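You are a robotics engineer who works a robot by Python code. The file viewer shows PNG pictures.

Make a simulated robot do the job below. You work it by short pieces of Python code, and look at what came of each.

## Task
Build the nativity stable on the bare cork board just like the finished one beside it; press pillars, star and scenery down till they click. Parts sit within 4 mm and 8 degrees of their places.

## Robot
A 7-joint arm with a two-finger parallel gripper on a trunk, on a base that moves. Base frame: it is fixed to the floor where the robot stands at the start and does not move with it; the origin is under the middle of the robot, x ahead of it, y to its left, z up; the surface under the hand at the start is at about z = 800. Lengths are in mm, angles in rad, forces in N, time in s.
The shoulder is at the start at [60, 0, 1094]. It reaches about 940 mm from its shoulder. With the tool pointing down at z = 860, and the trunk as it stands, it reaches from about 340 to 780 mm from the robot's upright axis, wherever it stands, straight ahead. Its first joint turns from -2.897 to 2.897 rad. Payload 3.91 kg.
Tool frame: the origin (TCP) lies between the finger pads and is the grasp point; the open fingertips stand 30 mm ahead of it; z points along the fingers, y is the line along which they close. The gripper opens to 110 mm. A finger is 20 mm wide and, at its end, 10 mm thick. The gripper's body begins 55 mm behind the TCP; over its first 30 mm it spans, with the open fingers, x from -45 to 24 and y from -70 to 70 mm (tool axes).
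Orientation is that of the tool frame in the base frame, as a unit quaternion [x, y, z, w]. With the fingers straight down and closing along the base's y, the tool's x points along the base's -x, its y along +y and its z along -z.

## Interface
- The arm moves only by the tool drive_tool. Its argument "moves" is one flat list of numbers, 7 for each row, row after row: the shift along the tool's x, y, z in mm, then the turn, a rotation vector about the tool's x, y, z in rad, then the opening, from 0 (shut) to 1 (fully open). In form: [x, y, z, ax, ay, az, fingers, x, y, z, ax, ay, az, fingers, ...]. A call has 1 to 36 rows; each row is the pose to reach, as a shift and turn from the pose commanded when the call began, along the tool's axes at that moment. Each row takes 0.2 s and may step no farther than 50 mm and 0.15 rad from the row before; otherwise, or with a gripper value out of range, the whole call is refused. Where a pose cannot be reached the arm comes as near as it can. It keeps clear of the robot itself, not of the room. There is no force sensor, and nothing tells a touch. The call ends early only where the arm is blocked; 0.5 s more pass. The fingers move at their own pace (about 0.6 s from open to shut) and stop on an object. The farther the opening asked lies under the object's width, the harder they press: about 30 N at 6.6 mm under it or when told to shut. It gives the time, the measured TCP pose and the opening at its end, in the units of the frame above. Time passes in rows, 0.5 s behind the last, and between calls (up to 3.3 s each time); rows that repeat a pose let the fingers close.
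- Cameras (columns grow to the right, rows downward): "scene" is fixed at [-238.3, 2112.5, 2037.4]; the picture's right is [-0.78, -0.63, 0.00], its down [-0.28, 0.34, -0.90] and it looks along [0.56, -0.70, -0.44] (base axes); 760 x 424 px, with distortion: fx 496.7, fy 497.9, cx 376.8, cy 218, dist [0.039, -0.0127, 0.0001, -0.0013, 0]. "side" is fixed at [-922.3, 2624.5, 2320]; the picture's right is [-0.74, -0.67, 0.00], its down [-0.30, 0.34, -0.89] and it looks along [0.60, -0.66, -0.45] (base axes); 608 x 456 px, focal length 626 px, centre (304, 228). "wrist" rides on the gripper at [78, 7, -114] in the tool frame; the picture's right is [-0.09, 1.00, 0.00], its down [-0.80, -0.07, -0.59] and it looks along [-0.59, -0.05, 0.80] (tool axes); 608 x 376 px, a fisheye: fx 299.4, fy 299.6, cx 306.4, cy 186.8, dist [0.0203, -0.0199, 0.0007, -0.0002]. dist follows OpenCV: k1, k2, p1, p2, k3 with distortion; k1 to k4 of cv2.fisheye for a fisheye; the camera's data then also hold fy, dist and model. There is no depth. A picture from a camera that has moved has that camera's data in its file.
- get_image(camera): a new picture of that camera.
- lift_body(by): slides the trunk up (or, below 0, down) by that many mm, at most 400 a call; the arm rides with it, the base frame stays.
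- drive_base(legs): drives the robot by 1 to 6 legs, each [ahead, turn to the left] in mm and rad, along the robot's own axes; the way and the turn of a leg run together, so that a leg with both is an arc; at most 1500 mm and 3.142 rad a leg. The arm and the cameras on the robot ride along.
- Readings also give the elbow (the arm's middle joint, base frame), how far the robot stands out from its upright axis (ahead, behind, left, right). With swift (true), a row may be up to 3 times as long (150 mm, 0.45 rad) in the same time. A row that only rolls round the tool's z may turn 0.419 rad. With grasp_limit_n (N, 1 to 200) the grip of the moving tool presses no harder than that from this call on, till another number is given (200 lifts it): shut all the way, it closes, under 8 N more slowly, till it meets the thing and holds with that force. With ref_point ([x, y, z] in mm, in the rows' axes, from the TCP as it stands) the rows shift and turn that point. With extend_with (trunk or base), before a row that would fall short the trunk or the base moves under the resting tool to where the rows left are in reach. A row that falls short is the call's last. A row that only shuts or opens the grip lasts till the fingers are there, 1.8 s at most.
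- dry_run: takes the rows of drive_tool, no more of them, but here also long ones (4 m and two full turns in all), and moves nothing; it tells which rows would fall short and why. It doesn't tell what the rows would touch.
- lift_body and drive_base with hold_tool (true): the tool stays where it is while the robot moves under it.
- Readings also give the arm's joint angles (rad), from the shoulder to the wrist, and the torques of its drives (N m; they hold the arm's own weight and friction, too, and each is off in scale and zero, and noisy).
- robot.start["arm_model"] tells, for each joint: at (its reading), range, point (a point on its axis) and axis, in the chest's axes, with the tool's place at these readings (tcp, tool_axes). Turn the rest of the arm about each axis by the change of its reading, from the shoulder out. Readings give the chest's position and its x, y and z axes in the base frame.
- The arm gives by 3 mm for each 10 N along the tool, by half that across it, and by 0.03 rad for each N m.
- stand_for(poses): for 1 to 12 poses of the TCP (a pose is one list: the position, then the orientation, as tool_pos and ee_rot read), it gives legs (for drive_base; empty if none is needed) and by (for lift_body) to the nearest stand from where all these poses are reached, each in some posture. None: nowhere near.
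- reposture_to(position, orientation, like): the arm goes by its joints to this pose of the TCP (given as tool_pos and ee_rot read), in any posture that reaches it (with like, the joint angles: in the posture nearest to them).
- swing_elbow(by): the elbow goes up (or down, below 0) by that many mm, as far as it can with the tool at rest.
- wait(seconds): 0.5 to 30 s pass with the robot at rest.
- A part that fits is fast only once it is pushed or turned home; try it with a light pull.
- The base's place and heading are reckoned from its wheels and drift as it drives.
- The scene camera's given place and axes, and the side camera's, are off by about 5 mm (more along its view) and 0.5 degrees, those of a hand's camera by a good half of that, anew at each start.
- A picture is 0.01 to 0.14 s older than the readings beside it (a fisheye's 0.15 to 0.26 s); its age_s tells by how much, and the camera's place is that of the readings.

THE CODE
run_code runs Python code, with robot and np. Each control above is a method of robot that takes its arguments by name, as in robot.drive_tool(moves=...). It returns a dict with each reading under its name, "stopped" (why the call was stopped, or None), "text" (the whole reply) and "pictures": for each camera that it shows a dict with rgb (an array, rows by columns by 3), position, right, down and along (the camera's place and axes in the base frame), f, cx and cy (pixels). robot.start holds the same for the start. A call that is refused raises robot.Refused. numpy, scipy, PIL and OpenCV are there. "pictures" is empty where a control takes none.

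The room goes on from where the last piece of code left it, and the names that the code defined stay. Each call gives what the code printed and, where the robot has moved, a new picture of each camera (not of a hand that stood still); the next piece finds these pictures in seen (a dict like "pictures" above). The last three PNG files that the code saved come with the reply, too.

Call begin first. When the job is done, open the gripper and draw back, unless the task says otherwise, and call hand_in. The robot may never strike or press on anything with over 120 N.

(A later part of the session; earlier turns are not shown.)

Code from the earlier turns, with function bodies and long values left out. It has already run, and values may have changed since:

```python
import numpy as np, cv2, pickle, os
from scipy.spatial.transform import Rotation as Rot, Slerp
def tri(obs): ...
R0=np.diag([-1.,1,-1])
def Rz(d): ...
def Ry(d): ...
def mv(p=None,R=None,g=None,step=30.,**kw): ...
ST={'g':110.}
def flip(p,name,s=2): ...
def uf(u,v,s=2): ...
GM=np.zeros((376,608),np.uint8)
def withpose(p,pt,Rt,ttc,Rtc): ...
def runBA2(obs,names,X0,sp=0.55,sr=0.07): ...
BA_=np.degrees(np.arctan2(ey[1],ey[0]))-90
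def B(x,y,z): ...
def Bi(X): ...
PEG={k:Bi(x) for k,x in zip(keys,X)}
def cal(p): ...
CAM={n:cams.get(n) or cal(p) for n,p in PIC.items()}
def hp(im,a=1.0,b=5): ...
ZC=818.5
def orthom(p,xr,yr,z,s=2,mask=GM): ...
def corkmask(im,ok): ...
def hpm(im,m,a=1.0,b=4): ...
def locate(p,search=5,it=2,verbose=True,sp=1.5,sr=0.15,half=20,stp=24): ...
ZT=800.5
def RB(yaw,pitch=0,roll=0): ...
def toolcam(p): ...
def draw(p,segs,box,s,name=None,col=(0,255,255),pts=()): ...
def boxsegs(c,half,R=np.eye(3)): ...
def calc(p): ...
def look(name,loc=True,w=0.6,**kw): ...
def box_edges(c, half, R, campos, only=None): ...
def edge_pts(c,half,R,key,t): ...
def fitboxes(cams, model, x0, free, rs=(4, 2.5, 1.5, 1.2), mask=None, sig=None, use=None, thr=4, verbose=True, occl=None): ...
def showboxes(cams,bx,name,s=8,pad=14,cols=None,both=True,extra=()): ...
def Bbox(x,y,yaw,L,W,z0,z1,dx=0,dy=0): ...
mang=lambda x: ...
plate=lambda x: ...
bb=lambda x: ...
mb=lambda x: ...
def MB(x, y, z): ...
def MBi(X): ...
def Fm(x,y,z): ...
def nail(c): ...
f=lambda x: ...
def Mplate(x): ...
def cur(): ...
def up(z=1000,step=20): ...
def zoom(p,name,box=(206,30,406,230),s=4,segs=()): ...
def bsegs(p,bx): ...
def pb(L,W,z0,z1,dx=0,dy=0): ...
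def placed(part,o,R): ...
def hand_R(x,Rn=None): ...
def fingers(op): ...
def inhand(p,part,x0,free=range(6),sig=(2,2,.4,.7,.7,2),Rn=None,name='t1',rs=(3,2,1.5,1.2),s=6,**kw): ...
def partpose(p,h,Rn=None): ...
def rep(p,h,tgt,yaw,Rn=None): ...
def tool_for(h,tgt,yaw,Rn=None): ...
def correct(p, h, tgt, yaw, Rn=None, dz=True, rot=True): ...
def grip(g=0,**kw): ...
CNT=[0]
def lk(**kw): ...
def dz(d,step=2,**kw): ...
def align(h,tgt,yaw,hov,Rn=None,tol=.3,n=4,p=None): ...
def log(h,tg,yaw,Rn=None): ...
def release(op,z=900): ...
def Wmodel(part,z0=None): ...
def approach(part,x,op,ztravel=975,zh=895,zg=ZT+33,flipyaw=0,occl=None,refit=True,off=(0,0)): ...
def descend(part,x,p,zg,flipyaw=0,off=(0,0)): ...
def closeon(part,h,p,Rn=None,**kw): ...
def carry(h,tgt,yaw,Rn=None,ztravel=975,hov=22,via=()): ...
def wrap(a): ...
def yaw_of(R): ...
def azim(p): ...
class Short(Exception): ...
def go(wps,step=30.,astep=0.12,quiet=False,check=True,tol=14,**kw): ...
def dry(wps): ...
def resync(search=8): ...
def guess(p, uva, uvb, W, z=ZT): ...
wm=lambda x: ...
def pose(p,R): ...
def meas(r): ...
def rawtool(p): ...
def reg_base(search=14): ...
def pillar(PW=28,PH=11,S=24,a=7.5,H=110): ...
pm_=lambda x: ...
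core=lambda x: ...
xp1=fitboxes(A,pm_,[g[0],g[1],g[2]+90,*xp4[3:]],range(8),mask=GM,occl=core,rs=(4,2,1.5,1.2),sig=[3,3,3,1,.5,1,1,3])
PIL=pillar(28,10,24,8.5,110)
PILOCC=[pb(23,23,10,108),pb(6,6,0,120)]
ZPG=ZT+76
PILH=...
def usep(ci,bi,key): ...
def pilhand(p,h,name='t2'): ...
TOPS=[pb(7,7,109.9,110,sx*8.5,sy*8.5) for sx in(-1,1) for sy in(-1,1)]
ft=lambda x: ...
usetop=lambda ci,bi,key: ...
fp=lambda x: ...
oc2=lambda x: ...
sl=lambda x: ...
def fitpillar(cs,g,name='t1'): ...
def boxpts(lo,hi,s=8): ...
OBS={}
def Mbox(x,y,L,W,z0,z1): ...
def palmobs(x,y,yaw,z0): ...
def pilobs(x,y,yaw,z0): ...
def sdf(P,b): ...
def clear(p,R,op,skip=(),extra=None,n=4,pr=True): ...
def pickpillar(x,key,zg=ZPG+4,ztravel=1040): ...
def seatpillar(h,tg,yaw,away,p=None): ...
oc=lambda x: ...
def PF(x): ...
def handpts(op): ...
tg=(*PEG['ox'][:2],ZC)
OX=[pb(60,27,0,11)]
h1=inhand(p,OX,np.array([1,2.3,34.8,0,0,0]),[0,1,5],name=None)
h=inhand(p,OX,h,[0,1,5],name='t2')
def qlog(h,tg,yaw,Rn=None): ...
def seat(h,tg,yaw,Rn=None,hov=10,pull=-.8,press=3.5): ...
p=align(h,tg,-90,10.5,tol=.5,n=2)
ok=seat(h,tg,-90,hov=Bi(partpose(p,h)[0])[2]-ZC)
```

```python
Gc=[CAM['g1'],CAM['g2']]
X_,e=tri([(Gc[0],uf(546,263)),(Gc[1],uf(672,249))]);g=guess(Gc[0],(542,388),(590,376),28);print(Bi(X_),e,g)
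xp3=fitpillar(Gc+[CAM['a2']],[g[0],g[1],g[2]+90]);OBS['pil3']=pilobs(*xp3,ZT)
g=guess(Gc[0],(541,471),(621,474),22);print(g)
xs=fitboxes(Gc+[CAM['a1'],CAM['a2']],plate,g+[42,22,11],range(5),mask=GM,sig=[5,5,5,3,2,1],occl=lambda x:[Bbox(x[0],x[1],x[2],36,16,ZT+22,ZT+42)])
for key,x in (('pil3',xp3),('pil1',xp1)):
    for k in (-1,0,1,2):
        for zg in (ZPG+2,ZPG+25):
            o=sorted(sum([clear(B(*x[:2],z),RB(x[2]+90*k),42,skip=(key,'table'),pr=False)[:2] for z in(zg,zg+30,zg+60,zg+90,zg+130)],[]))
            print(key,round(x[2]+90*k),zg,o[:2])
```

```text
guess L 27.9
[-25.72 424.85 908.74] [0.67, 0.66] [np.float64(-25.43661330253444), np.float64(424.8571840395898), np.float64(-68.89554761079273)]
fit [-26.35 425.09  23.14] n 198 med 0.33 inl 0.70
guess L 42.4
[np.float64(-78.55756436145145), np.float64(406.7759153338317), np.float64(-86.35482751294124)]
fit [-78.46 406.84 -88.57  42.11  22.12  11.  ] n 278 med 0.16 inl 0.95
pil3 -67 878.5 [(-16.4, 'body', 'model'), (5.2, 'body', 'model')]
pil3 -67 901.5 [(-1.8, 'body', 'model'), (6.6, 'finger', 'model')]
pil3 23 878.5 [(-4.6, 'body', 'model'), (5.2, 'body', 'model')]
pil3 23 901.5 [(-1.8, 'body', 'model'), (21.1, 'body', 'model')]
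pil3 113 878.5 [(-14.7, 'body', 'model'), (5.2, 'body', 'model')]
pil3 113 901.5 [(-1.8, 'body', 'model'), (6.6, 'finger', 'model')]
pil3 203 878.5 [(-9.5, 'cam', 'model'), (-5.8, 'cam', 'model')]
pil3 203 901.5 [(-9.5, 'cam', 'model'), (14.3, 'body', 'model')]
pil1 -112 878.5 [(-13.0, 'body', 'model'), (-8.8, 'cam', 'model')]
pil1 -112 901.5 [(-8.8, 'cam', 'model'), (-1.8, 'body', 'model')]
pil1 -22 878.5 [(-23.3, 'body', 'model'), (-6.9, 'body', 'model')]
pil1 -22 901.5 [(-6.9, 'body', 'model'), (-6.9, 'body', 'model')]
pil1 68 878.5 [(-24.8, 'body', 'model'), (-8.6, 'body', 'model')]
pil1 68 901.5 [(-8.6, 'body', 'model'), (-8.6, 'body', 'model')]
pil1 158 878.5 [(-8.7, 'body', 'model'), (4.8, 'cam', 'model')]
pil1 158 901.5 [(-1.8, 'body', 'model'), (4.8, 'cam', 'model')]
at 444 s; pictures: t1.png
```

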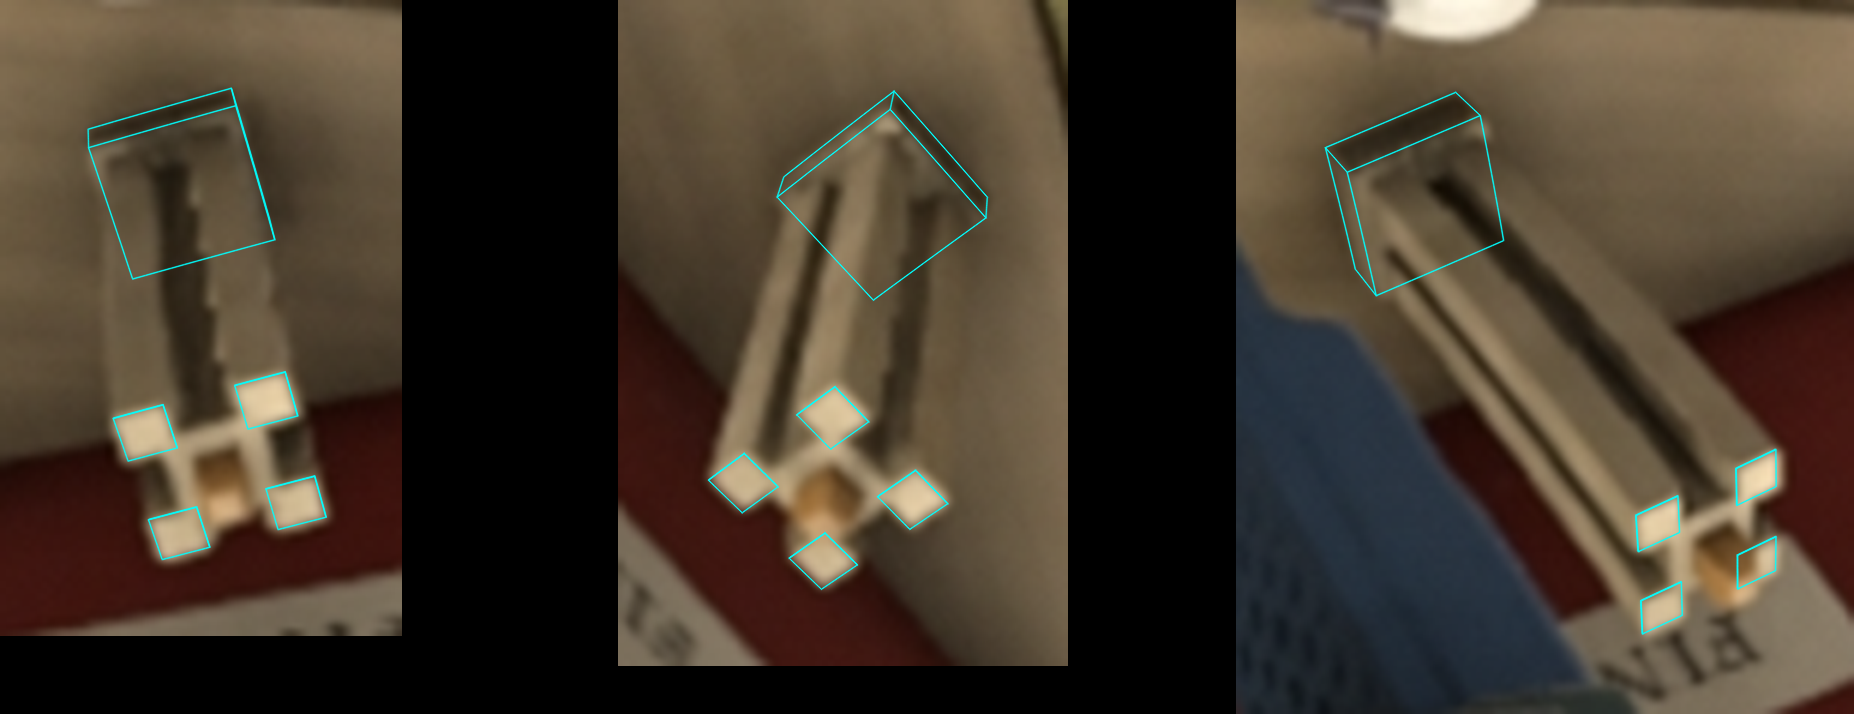

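```python
def sweep(p,R,op,skip,dzs=(0,15,30,45,60,80,100,130,160),extra=None):
    o=sorted(sum([clear(p+[0,0,d],R,op,skip=skip,pr=False,extra=extra)[:3] for d in dzs],[]));seen=set();out=[]
    for a in o:
        if a[1:] not in seen: seen.add(a[1:]);out.append(a)
    return out[:3]
for key,x in (('pil3',xp3),('pil1',xp1)):
    for pt_ in (-20,-30,-38):
        print(key,pt_,sweep(B(*x[:2],ZT+88),RB(x[2],pt_),40,(key,'table')))
for k,yws in (('PBR',(0,90)),('PBL',(0,90,-90))):
    for yw in yws:
        P_=B(*PEG[k][:2],ZC+88);print(k,yw,sweep(P_,RB(yw,-30),40,('board','table','pil1')),dry([(P_+[0,0,150],RB(yw,-30),None),(P_,None,None)])[:60])
```

```text
pil3 -20 [(16.8, 'body', 'model'), (23.2, 'finger', 'model'), (34.5, 'finger', 'sheep')]
pil3 -30 [(19.2, 'finger', 'model'), (28.8, 'body', 'model'), (38.0, 'finger', 'sheep')]
pil3 -38 [(16.5, 'finger', 'model'), (24.3, 'cam', 'gableL'), (38.6, 'body', 'model')]
pil1 -20 [(-3.3, 'body', 'model'), (14.0, 'finger', 'model'), (47.5, 'wrist', 'model')]
pil1 -30 [(2.5, 'body', 'model'), (11.0, 'finger', 'model'), (49.9, 'finger', 'board')]
pil1 -38 [(8.9, 'finger', 'model'), (10.2, 'body', 'model'), (49.9, 'finger', 'board')]
PBR 0 [(5.2, 'cam', 'PFR'), (24.0, 'finger', 'donkey'), (43.1, 'wrist', 'PFR')] every row is in reach
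PBR 90 [(3.9, 'finger', 'donkey'), (45.0, 'cam', 'roof'), (58.3, 'body', 'PFR')] every row is in reach
PBL 0 [(5.2, 'cam', 'PFL'), (28.7, 'finger', 'ox'), (38.2, 'body', 'model')] every row is in reach
PBL 90 [(22.6, 'finger', 'ox'), (43.8, 'cam', 'donkey'), (55.5, 'finger', 'model')] every row is in reach
PBL -90 [(-8.8, 'cam', 'model'), (3.4, 'finger', 'ox'), (14.0, 'wrist', 'model')] every row is in reach
at 444 s; pictures: scene, wrist, side
```

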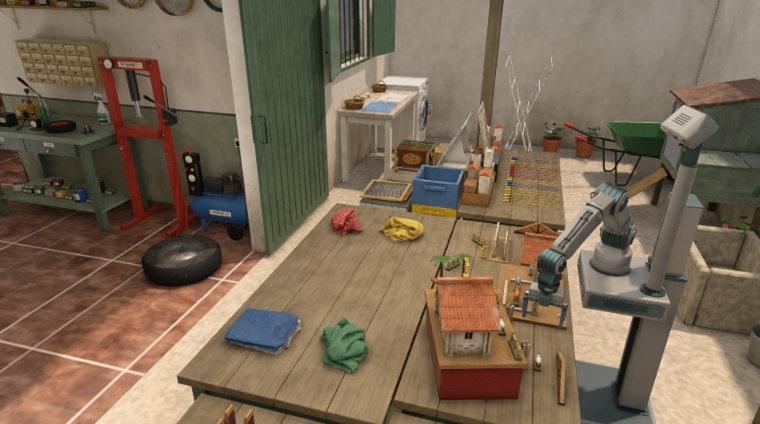

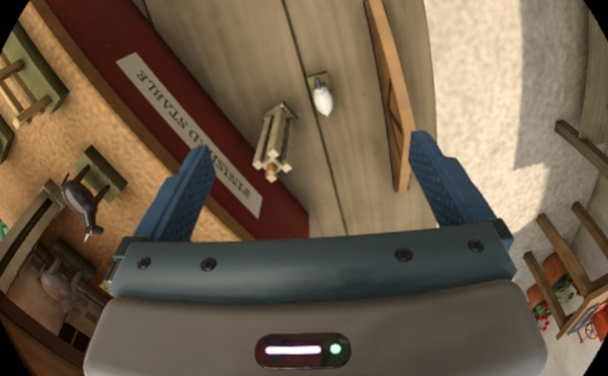

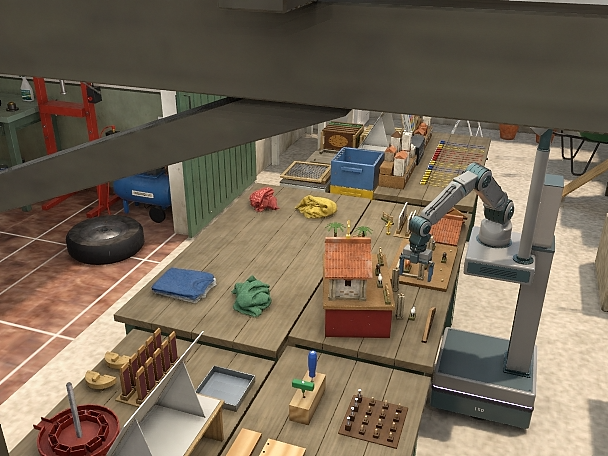

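```python
def pathclear(poses,op,skip,extra=None,step=12):
    o=[]
    for (p0,R0_),(p1,R1) in zip(poses[:-1],poses[1:]):
        n=max(1,int(np.linalg.norm(p1-p0)/step),int(Rot.from_matrix(R0_.T@R1).magnitude()/.08));rv=Rot.from_matrix(R0_.T@R1).as_rotvec()
        for i in range(n+1): o+=clear(p0+(p1-p0)*i/n,R0_@Rot.from_rotvec(rv*i/n).as_matrix(),op,skip=skip,pr=False,extra=extra)[:3]
    o.sort();seen=set();out=[]
    for a in o:
        if a[1:] not in seen: seen.add(a[1:]);out.append(a)
    return out[:3]
def pilhand2(p,h,Rn,name='t2',free=[0,1,2]):
    return inhand(p,PILH,h,free,name=name,sig=(2,2,2,1,1,2),use=usep,rs=(4,3,2,1.5),s=4,Rn=Rn)
def approach_pitched(x,key,pitch,zh,ahead,ztravel=1050):
    R=RB(x[2],pitch);Pg=B(*x[:2],ZT+zh)-R[:,2]*ahead
    Pre=Pg-R[:,2]*70+[0,0,10];Top=np.array([Pre[0],Pre[1],ztravel])
    print('clear',pathclear([(Top,R),(Pre,R),(Pg,R)],40,(key,'table')),pathclear([(Top,R),(Pre,R),(Pg,R)],40,tuple(k for k in OBS if k!=key)))
    return R,Pg,Pre,Top
Rn=R0@Ry(22)
R,Pg,Pre,Top=approach_pitched(xp3,'pil3',-22,82,8)
print(np.abs(R@Rn-Rz(BA_+xp3[2])).max())
go([up(1050,25),(Top,R,None),(Pre,None,40,20)],quiet=True)
p=lk()
m=lambda x:placed(TOPS+PIL[:1],B(x[0],x[1],ZT),Rz(BA_+x[2]));o=lambda x:placed(PILOCC,B(x[0],x[1],ZT),Rz(BA_+x[2]))
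x=fitboxes([p],m,xp3,range(3),occl=o,use=lambda ci,bi,key:usetop(ci,bi,key) or bi==4,rs=(4,3,2,1.5));showboxes([p],m(x),'t1',5,cols=2)
d=B(*x[:2],0)-B(*xp3[:2],0)+(p['cmd_p']-p['pt'])*[1,1,0];print(d)
go([(Pre+d,RB(x[2],-22),None),(Pg+d,None,None,8)],quiet=True);p=lk()
h=np.array([*(p['Rt'].T@(B(*x[:2],ZT)-p['pt'])),0,0,0]);print(h)
h=pilhand2(p,h,Rn)
```

```text
clear [(22.1, 'body', 'model'), (25.3, 'finger', 'model'), (33.0, 'finger', 'sheep')] [(8.0, 'finger', 'pil3'), (25.5, 'body', 'pil3'), (81.7, 'cam', 'pil3')]
2.3794158428276124e-17
locate: too few 0
fit [-27.37 423.96  23.06] n 164 med 0.29 inl 0.75
[-0.13 -1.54  0.  ]
locate: too few 0
[31.   -0.11 83.71  0.    0.    0.  ]
fit [29.76  0.76 84.54  0.    0.    0.  ] n 437 med 0.31 inl 0.78
at 451 s; pictures: scene, wrist, side, t1.png, t2.png
```

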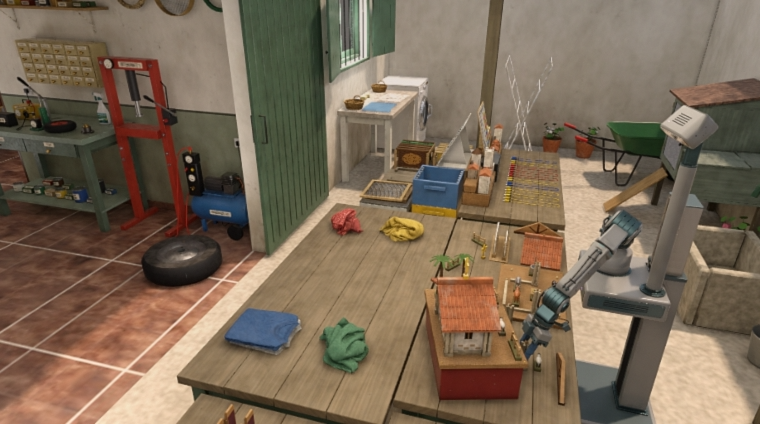

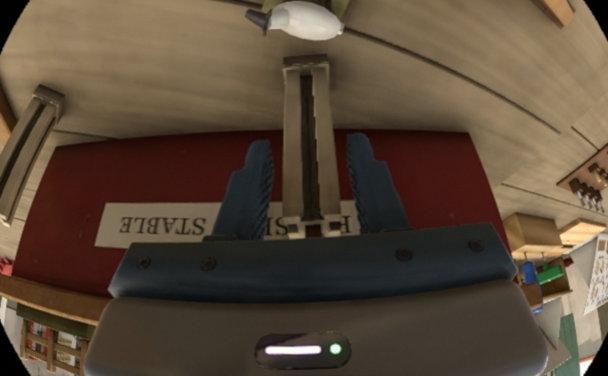

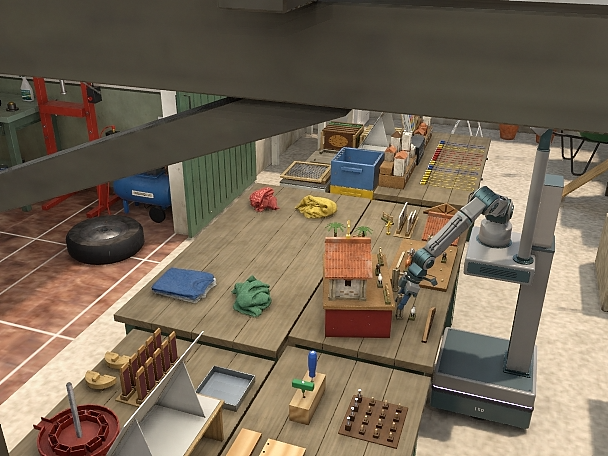

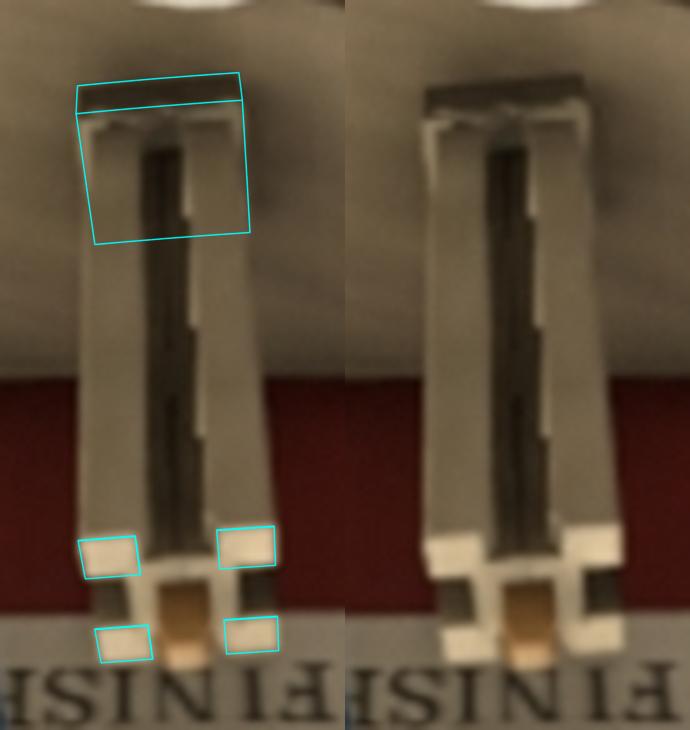

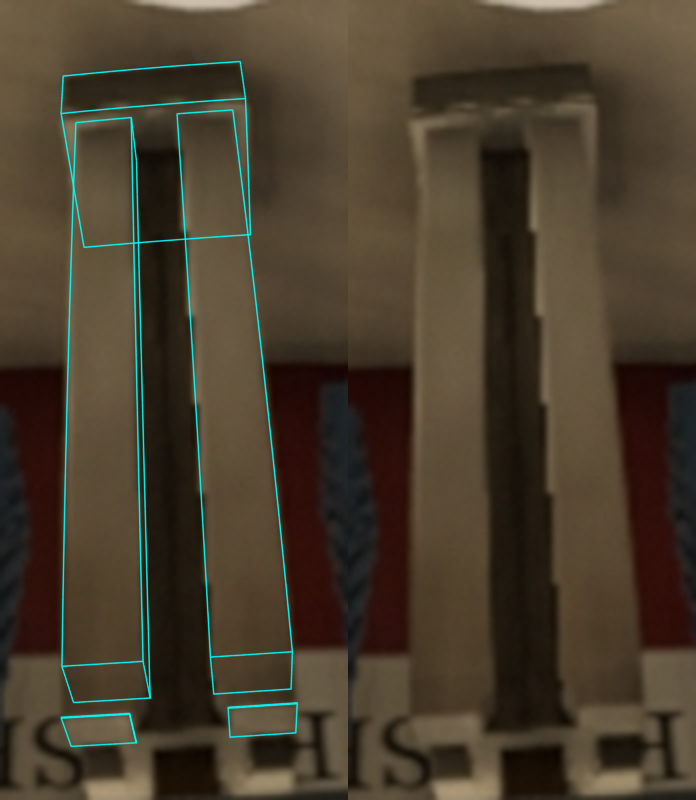

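```python
r=grip(0,quiet=True);print(r['opening']);h[1]=.15;OBS.pop('pil3')
tg=(*PEG['PBR'][:2],ZC)
pt,Rt=tool_for(h,tg,0,Rn);print(sweep(pt,Rt,42,('board','table')))
p=carry(h,tg,0,Rn,ztravel=1075,hov=24)
h=pilhand2(p,h,Rn);rep(p,h,tg,0,Rn);print(p['nloc'])
h4=pilhand2(p,h,Rn,None,[0,1,2,4])
```

```text
23.5
[(20.3, 'cam', 'PFR'), (21.4, 'finger', 'donkey'), (55.8, 'body', 'donkey')]
fit [29.51  0.22 84.79  0.    0.    0.  ] n 393 med 0.20 inl 0.90
part err [-1.74  1.53 24.98] rot [ 0.17  0.22 -0.02] | tool true-cmd [-1.72  1.2   1.13]
55
fit [29.51  0.22 84.73  0.   -0.05  0.  ] n 394 med 0.20 inl 0.89
at 461 s; pictures: scene, wrist, side, t2.png
```

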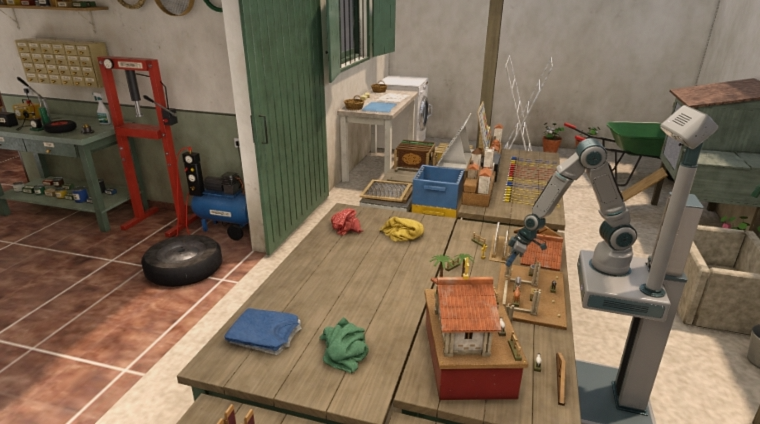

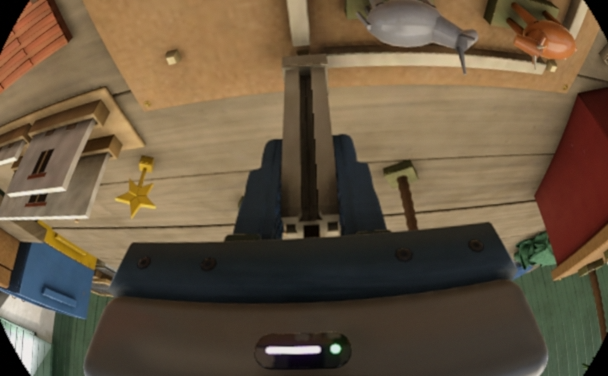

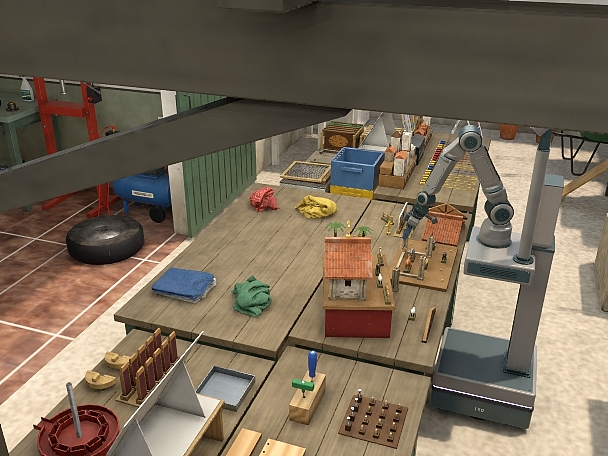

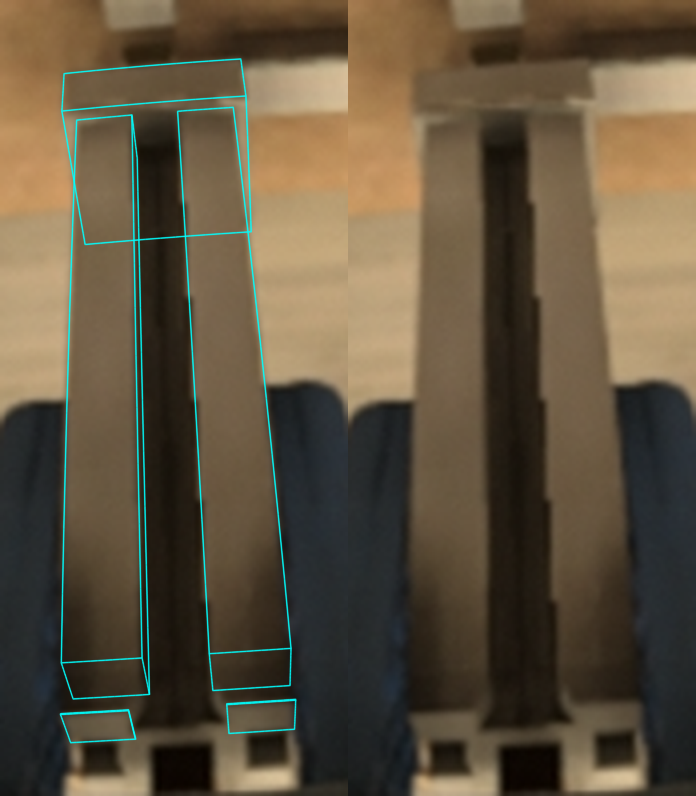

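```python
def seatpillar(h,tg,yaw,away,p=None,Rn=None):
    away=np.array(away,float)
    for tr in range(3):
        t2=(tg[0]+away[0],tg[1]+away[1],tg[2])
        p=align(h,t2,yaw,14.5,Rn,p=p,tol=.4,n=3)
        e=Bi(partpose(p,h,Rn)[0])-tg
        dz(-(e[2]-9.3),1.5);p,e,off=qlog(h,tg,yaw,Rn)
        if e[2]<10.6: break
        print('caught on the sill');dz(6);p=None;away=away*1.5
    else: return False
    go([correct(p,h,(tg[0]+away[0]*.3,tg[1]+away[1]*.3,tg[2]+9.3),yaw,Rn,rot=False)],quiet=True);p,e,off=qlog(h,tg,yaw,Rn)
    return seat(h,tg,yaw,Rn,hov=e[2])
ok=seatpillar(h,tg,0,(1.2,-.9),p,Rn);print(ok)
```

```text
part err [ 1.24 -0.2  14.05] rot [ 0.31 -0.26  0.03] | tool true-cmd [-0.89  0.51  0.66]
part err [ 0.15 -1.09 13.5 ] rot [-0.45  0.06 -0.01] | tool true-cmd [-0.65  0.12 -0.34]
part err [ 1.42  0.   14.55] rot [ 0.27 -0.21 -0.  ] | tool true-cmd [ 0.44 -0.3  -0.3 ]
  e [ 2.11 -0.51  9.48] off -0.13 n 57 J2 -21.93
  e [-0.17  0.01  9.33] off -0.10 n 58 J2 -21.41
  e [ 0.73 -0.22  4.44] off -0.46 n 60 J2 -22.07
  e [ 0.38 -0.02  3.33] off -0.56 n 60 J2 -22.09
  e [ 0.4  -0.02  3.07] off 0.18 n 61 J2 -21.77
  e [0.42 0.15 1.7 ] off -0.19 n 60 J2 -22.17
  e [0.21 0.39 0.06] off -0.82 n 62 J2 -22.55
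  e [0.16 0.42 0.17] off 0.29 n 61 J2 -20.64
  e [0.2  0.42 0.12] off 1.24 n 61 J2 -19.72
  e [0.21 0.41 0.13] off 3.50 n 62 J2 -15.74
  e [0.22 0.44 0.11] off 1.18 n 62 J2 -20.72
  e [0.2  0.49 0.16] off 0.54 n 62 J2 -22.77
  e [0.23 0.46 0.12] off -0.21 n 62 J2 -23.05
  e [0.5  0.17 1.84] off 0.86 n 60 J2 -22.85
LOOSE
False
at 479 s; pictures: scene, wrist, side
```

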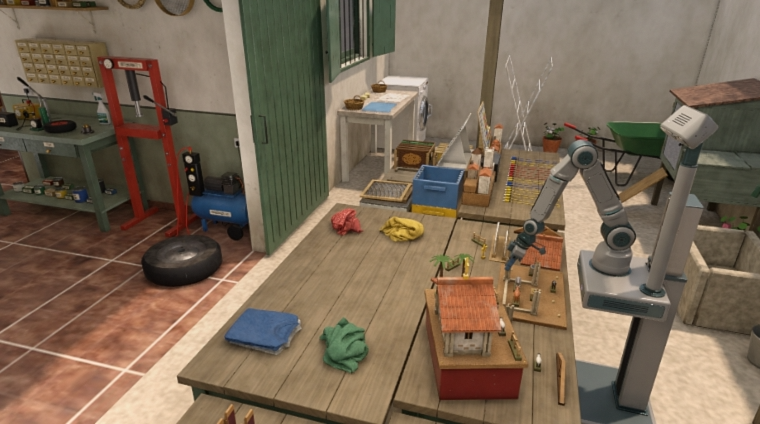

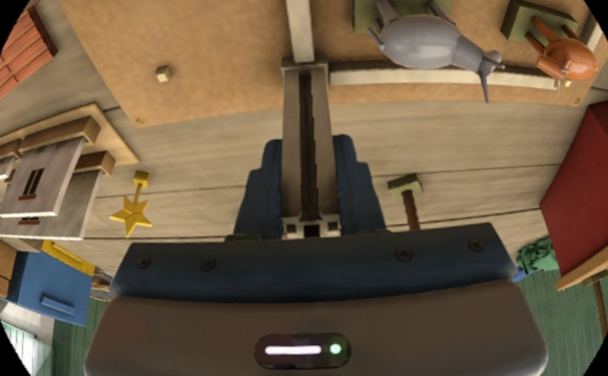

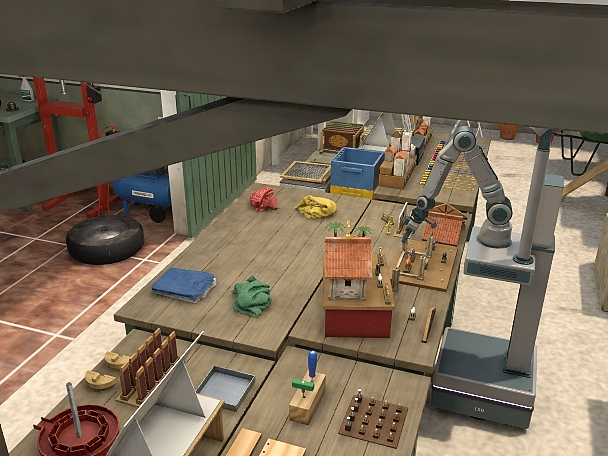

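```python
def seat(h,tg,yaw,Rn=None,hov=10,pull=-.6,press=3.0):
    dz(-(hov-4.8),1.5);p,e,off=qlog(h,tg,yaw,Rn)
    if e[2]>6.8: print('STALLED');return False
    zs=[e[2]];offs=[off]
    for i in range(10):
        dz(-.8 if e[2]<3.2 else -1.2,1);p,e,off=qlog(h,tg,yaw,Rn);zs.append(e[2]);offs.append(off)
        if abs(zs[-1]-zs[-2])<.13 and off>1.0: break
    z0=e[2]
    if z0>1.6: print('NOT DOWN');return False
    zs=np.array(zs);offs=np.array(offs);dn=np.abs(zs-z0)<.16
    free=np.median(offs[~dn]);snap=offs[dn].min()-free
    print('free offset %.2f, pull at the seat %.2f'%(free,snap))
    dz(-(press-off) if off<press else 0,1);p,e,off=qlog(h,tg,yaw,Rn);z0=e[2]
    dz(off-1.2,1);p,e,off=qlog(h,tg,yaw,Rn)
    if snap>-.45:
        while off>free+pull:
            dz(min(.5,off-free-pull+.05),1);p,e,off=qlog(h,tg,yaw,Rn)
            if e[2]-z0>.3: print('LOOSE');return False
        dz(-1.4,1);p,e,off=qlog(h,tg,yaw,Rn)
    print('held');return e[2]-z0<.3
dz(7.5,1.5);p,e,off=qlog(h,tg,0,Rn)
go([correct(p,h,(tg[0]+.4,tg[1]+.1,tg[2]+9),0,Rn)],quiet=True);p,e,off=qlog(h,tg,0,Rn)
ok=seat(h,tg,0,Rn,hov=e[2]);print(ok)
```

```text
e [ 0.8  -0.38  8.87] off 0.39 n 58 J2 -21.55
  e [-0.25 -0.32  9.58] off 0.98 n 57 J2 -21.52
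  e [-0.2  -0.08  4.68] off 0.85 n 61 J2 -21.24
  e [-0.13  0.05  3.57] off 0.95 n 61 J2 -21.02
  e [-0.06  0.22  2.17] off 0.74 n 61 J2 -21.05
  e [-0.06  0.13  1.37] off 0.73 n 61 J2 -20.52
  e [-0.02  0.42  0.18] off 0.35 n 62 J2 -21.74
  e [-0.03  0.43  0.18] off 1.15 n 62 J2 -22.16
free offset 0.79, pull at the seat -0.44
  e [-0.02  0.42  0.18] off 3.00 n 62 J2 -18.56
  e [-0.02  0.43  0.19] off 1.22 n 62 J2 -20.98
  e [0.03 0.37 0.08] off 0.60 n 62 J2 -22.55
  e [-0.09  0.48  0.27] off 0.34 n 62 J2 -23.06
  e [-0.04  0.44  0.2 ] off 0.07 n 62 J2 -22.92
  e [0.02 0.39 0.1 ] off 1.37 n 62 J2 -22.17
held
True
at 494 s; pictures: scene, wrist, side
```

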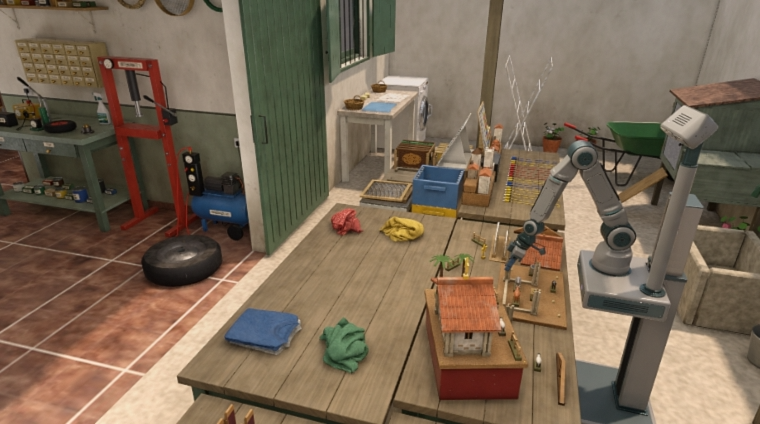

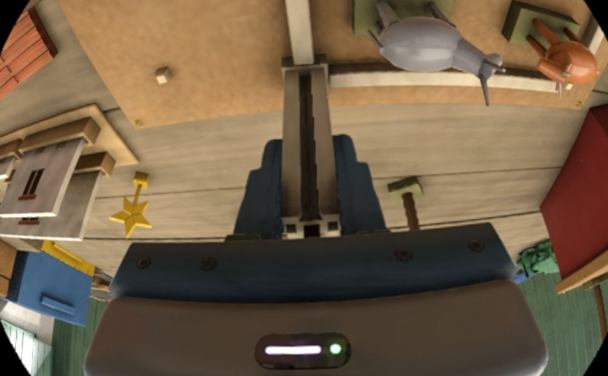

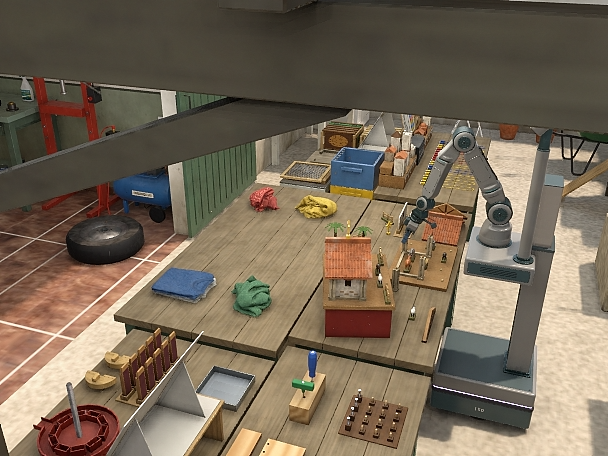

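```python
release(42,1060);OBS['PBR']=pilobs(60,-110,0,ZC)
for yw in (xp1[2],xp1[2]+90):
    for pt_ in (-22,-30,-38,-45):
        for zh,ah in ((82,8),(90,15),(70,15)):
            R=RB(yw,pt_);Pg=B(*xp1[:2],ZT+zh)-R[:,2]*ah
            away=Rz(BA_)@np.array([-.95,-.31,0])
            a=clear(Pg,R,40,skip=('pil1','table'),pr=False)[:2]
            b=pathclear([(Pg,R),(Pg-R[:,2]*60,R),(Pg-R[:,2]*60+[0,0,120],R)],40,('pil1','table'),step=20)[:2]
            print(round(yw),pt_,zh,ah,a,b)
```

```text
-22 -22 82 8 [(-0.5, 'body', 'model'), (15.7, 'finger', 'model')] [(-0.5, 'body', 'model'), (15.7, 'finger', 'model')]
-22 -22 90 15 [(12.1, 'body', 'model'), (17.7, 'finger', 'model')] [(12.1, 'body', 'model'), (17.7, 'finger', 'model')]
-22 -22 70 15 [(-0.6, 'body', 'model'), (17.7, 'finger', 'model')] [(-0.6, 'body', 'model'), (17.7, 'finger', 'model')]
-22 -30 82 8 [(5.8, 'body', 'model'), (14.0, 'finger', 'model')] [(5.8, 'body', 'model'), (14.0, 'finger', 'model')]
-22 -30 90 15 [(16.7, 'finger', 'model'), (17.3, 'body', 'model')] [(16.7, 'finger', 'model'), (17.3, 'body', 'model')]
-22 -30 70 15 [(8.3, 'body', 'model'), (16.7, 'finger', 'model')] [(8.3, 'body', 'model'), (16.7, 'finger', 'model')]
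-22 -38 82 8 [(12.7, 'finger', 'model'), (14.0, 'body', 'model')] [(12.7, 'finger', 'model'), (14.0, 'body', 'model')]
-22 -38 90 15 [(16.0, 'finger', 'model'), (22.9, 'body', 'model')] [(16.0, 'finger', 'model'), (22.9, 'body', 'model')]
-22 -38 70 15 [(16.0, 'finger', 'model'), (17.3, 'body', 'model')] [(16.0, 'finger', 'model'), (17.3, 'body', 'model')]
-22 -45 82 8 [(11.8, 'finger', 'model'), (21.2, 'body', 'model')] [(11.8, 'finger', 'model'), (21.2, 'body', 'model')]
-22 -45 90 15 [(15.6, 'finger', 'model'), (28.4, 'body', 'model')] [(15.6, 'finger', 'model'), (28.4, 'body', 'model')]
-22 -45 70 15 [(15.6, 'finger', 'model'), (25.0, 'body', 'model')] [(15.6, 'finger', 'model'), (25.0, 'body', 'model')]
68 -22 82 8 [(-2.4, 'body', 'model'), (14.0, 'finger', 'model')] [(-2.4, 'body', 'model'), (14.0, 'finger', 'model')]
68 -22 90 15 [(8.4, 'body', 'model'), (15.7, 'finger', 'model')] [(8.4, 'body', 'model'), (15.7, 'finger', 'model')]
68 -22 70 15 [(-6.0, 'body', 'model'), (11.2, 'cam', 'PFL')] [(-6.0, 'body', 'model'), (11.2, 'cam', 'PFL')]
68 -30 82 8 [(1.3, 'body', 'model'), (7.5, 'cam', 'PFL')] [(1.3, 'body', 'model'), (7.5, 'cam', 'PFL')]
68 -30 90 15 [(9.3, 'cam', 'PFL'), (12.1, 'body', 'model')] [(9.3, 'cam', 'PFL'), (12.1, 'body', 'model')]
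68 -30 70 15 [(1.1, 'body', 'model'), (7.5, 'cam', 'PFL')] [(1.1, 'body', 'model'), (7.5, 'cam', 'PFL')]
68 -38 82 8 [(5.9, 'body', 'model'), (7.4, 'cam', 'PFL')] [(5.9, 'body', 'model'), (7.4, 'cam', 'PFL')]
68 -38 90 15 [(7.5, 'cam', 'PFL'), (14.3, 'finger', 'model')] [(7.5, 'cam', 'PFL'), (14.3, 'finger', 'model')]
68 -38 70 15 [(7.4, 'cam', 'PFL'), (8.5, 'body', 'model')] [(7.4, 'cam', 'PFL'), (8.5, 'body', 'model')]
68 -45 82 8 [(2.9, 'cam', 'ox'), (7.4, 'cam', 'PFL')] [(2.9, 'cam', 'ox'), (7.4, 'cam', 'PFL')]
68 -45 90 15 [(7.4, 'cam', 'PFL'), (11.9, 'cam', 'ox')] [(7.4, 'cam', 'PFL'), (11.9, 'cam', 'ox')]
68 -45 70 15 [(2.4, 'cam', 'ox'), (7.4, 'cam', 'PFL')] [(2.4, 'cam', 'ox'), (7.4, 'cam', 'PFL')]
at 498 s; pictures: scene, wrist, side
```

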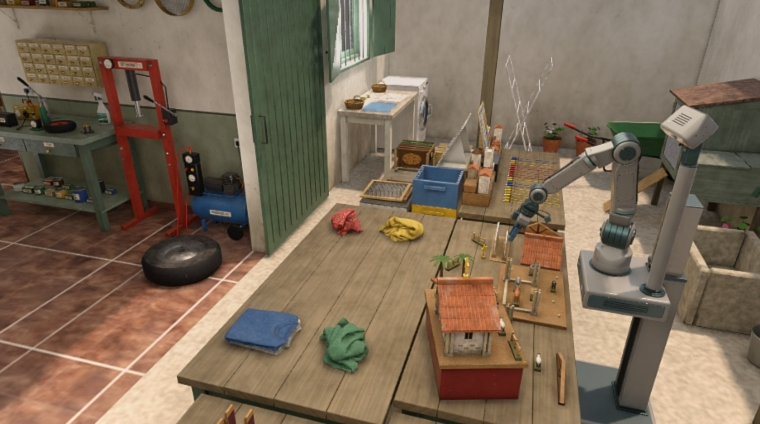

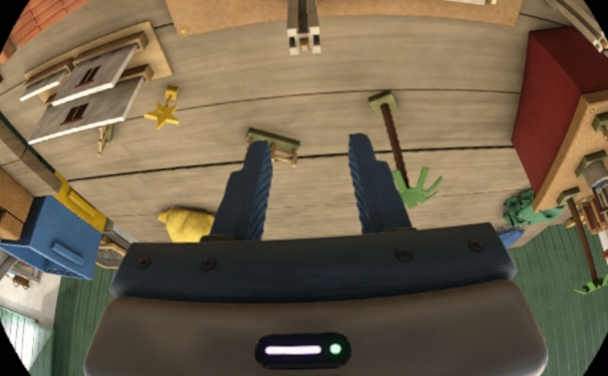

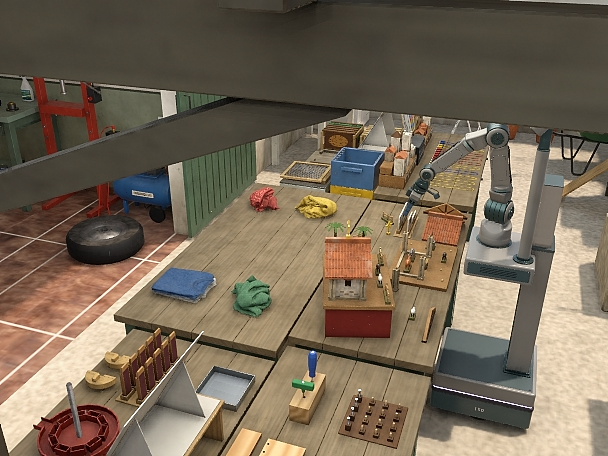

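```python
Rn=R0@Ry(28);x0=xp1[:3].copy();x0[2]=-22.2
R,Pg,Pre,Top=approach_pitched(x0,'pil1',-28,90,15)
for yw in (0,90):
    R_=RB(yw,-28);print(yw,sweep(B(60,110,ZC+90)-R_[:,2]*15,R_,42,('board','table','pil1')))
go([up(1060,25),(Top,R,None),(Pre,None,40,20)],quiet=True)
p=lk()
x=fitboxes([p],m,x0,range(3),occl=o,use=lambda ci,bi,key:usetop(ci,bi,key) or bi==4,rs=(4,3,2,1.5));showboxes([p],m(x),'t1',5,cols=2)
d=B(*x[:2],0)-B(*x0[:2],0)+(p['cmd_p']-p['pt'])*[1,1,0];print(d)
assert np.linalg.norm(d)<4
go([(Pre+d,RB(x[2],-28),None),(Pg+d,None,None,8)],quiet=True);p=lk()
h=np.array([*(p['Rt'].T@(B(*x[:2],ZT)-p['pt'])),0,0,0]);print(h,p['nloc'])
h=pilhand2(p,h,Rn)
```

```text
clear [(15.7, 'body', 'model'), (16.8, 'finger', 'model'), (64.0, 'finger', 'board')] [(7.9, 'finger', 'pil1'), (41.0, 'body', 'pil1'), (94.0, 'cam', 'pil1')]
0 [(23.7, 'cam', 'PFL'), (30.5, 'finger', 'ox'), (49.9, 'body', 'model')]
90 [(23.5, 'finger', 'ox'), (63.1, 'finger', 'model'), (63.6, 'cam', 'donkey')]
fit [ 37.34 219.11 -22.28] n 150 med 0.25 inl 0.78
[-0.86 -0.31  0.  ]
[40.87 -1.11 97.02  0.    0.    0.  ] 48
fit [41.28 -0.92 96.32  0.    0.    0.  ] n 432 med 0.18 inl 0.89
at 505 s; pictures: scene, wrist, side, t1.png, t2.png
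```

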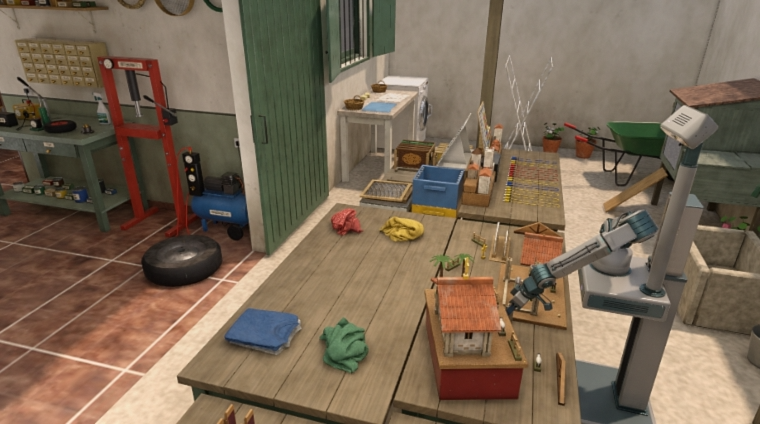

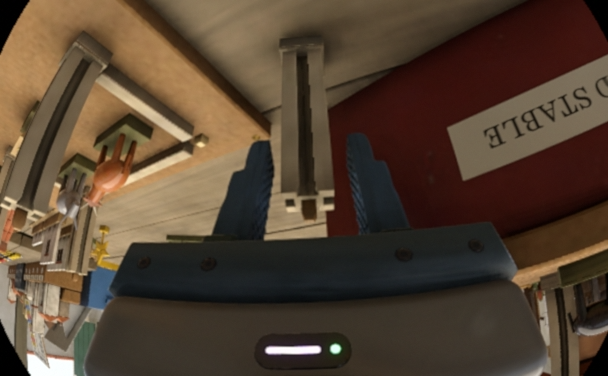

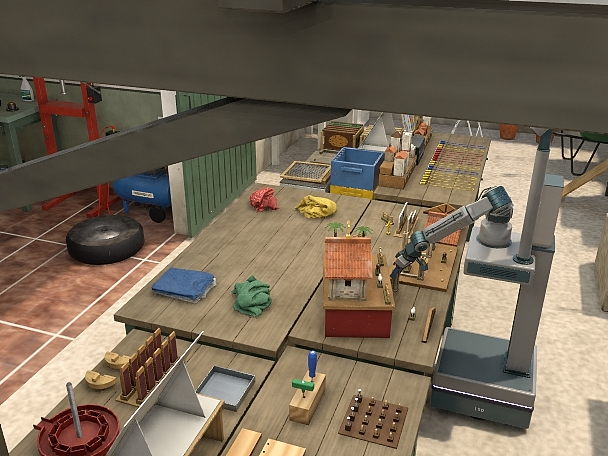

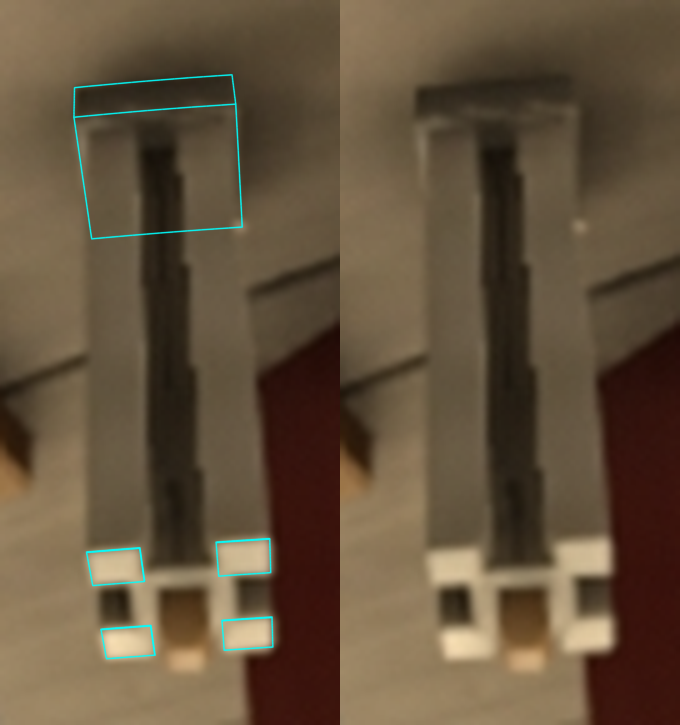

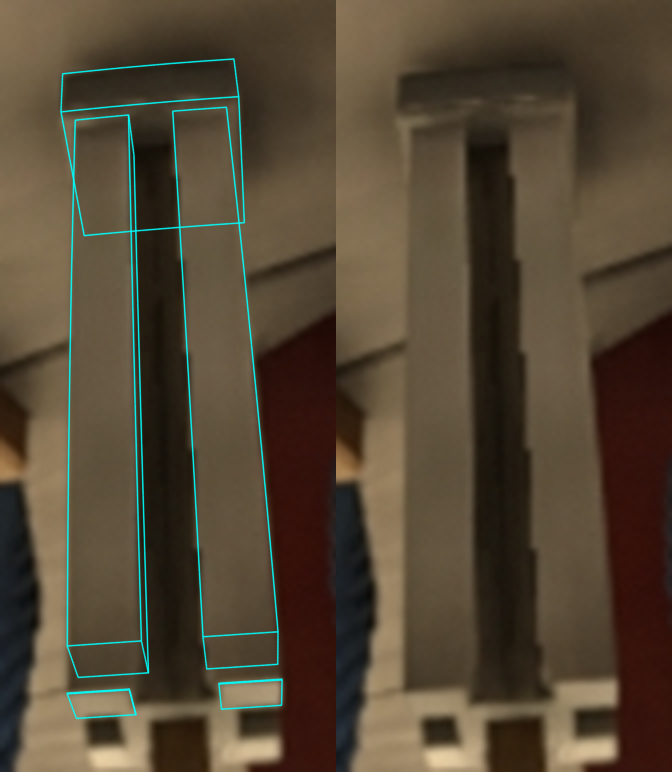

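```python
mv(ST['p']+ST['R']@[0,-.8,0],quiet=True)
r=grip(0,quiet=True);print(r['opening']);h[1]=.15;OBS.pop('pil1')
tg=(*PEG['PBL'][:2],ZC)
go([up(ST['p'][2]+10,4),(ST['p']+Rz(BA_)@[-35,0,50],None,None,12)],quiet=True)
p=carry(h,tg,90,Rn,ztravel=1090,hov=24)
h=pilhand2(p,h,Rn);rep(p,h,tg,90,Rn);print(p['nloc'])
```

```text
23.3
fit [41.43 -0.16 96.75  0.    0.    0.  ] n 395 med 0.30 inl 0.79
part err [ 0.68 -0.76 24.85] rot [ 0.15 -0.04  0.01] | tool true-cmd [ 0.29 -1.11  1.28]
43
at 516 s; pictures: scene, wrist, side, t2.png
```

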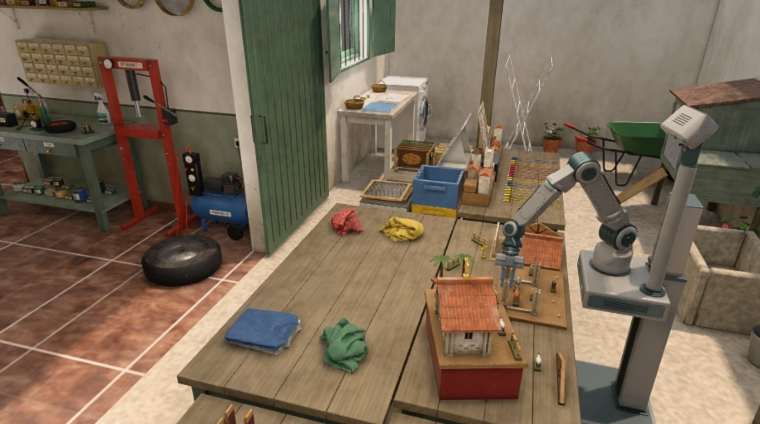

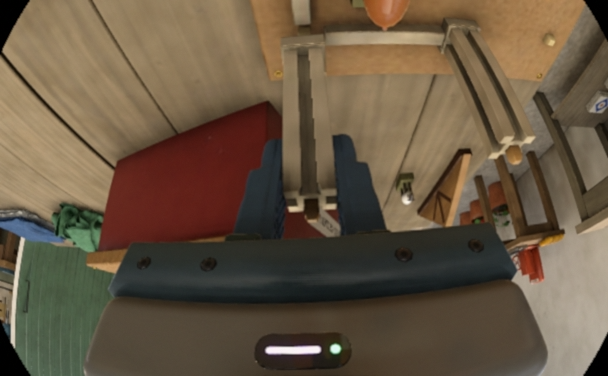

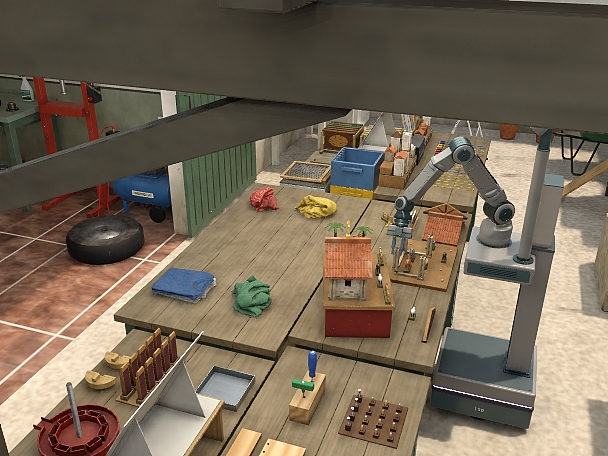

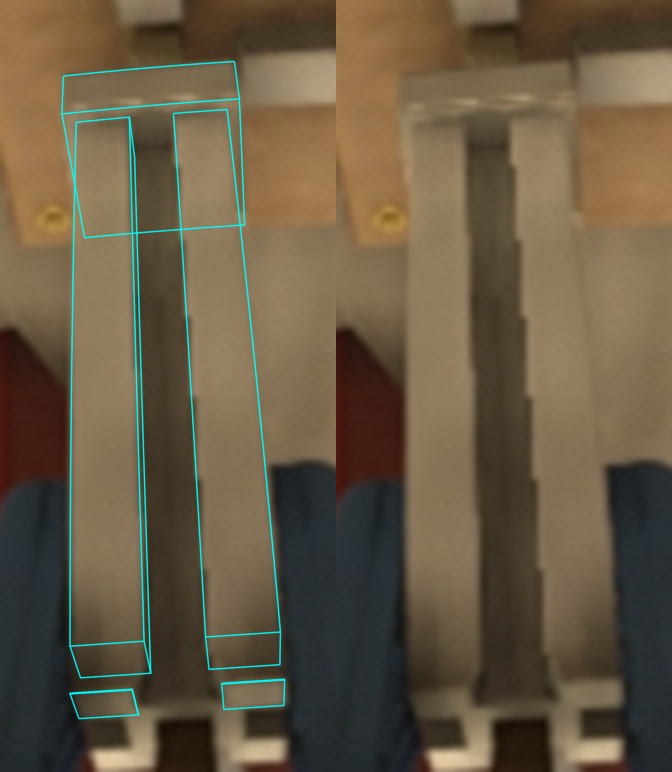

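```python
ok=seatpillar(h,tg,90,(1.0,1.2),p,Rn);print(ok)
```

```text
part err [ 0.36  0.78 13.31] rot [ 0.18 -0.03 -0.01] | tool true-cmd [ 0.6  -0.66  0.07]
part err [-0.85 -0.87 14.85] rot [ 0.04  0.44 -0.01] | tool true-cmd [ 0.55 -1.6   0.41]
part err [-0.12 -0.   14.69] rot [-0.35 -0.17  0.01] | tool true-cmd [ 0.12 -0.96  0.65]
  e [1.75 1.2  9.68] off 1.03 n 50 J2 -27.3
  e [-0.1   0.68  9.49] off 1.22 n 52 J2 -27.03
  e [0.43 0.43 3.6 ] off 0.02 n 54 J2 -27.46
  e [-0.4   0.43  2.37] off -0.02 n 55 J2 -27.64
  e [-0.32  0.98  1.67] off 0.09 n 55 J2 -26.99
  e [-0.25  1.02  1.21] off 0.43 n 56 J2 -27.32
  e [ 0.08  0.2  -0.46] off -0.45 n 54 J2 -29.74
  e [ 0.09  0.25 -0.64] off 0.18 n 55 J2 -29.53
  e [ 0.14  0.17 -0.61] off 1.02 n 55 J2 -27.62
free offset 0.06, pull at the seat -0.50
  e [ 0.17  0.17 -0.66] off 2.94 n 55 J2 -23.8
  e [ 0.16  0.2  -0.67] off 1.18 n 55 J2 -25.25
held
True
at 532 s; pictures: scene, wrist, side
```

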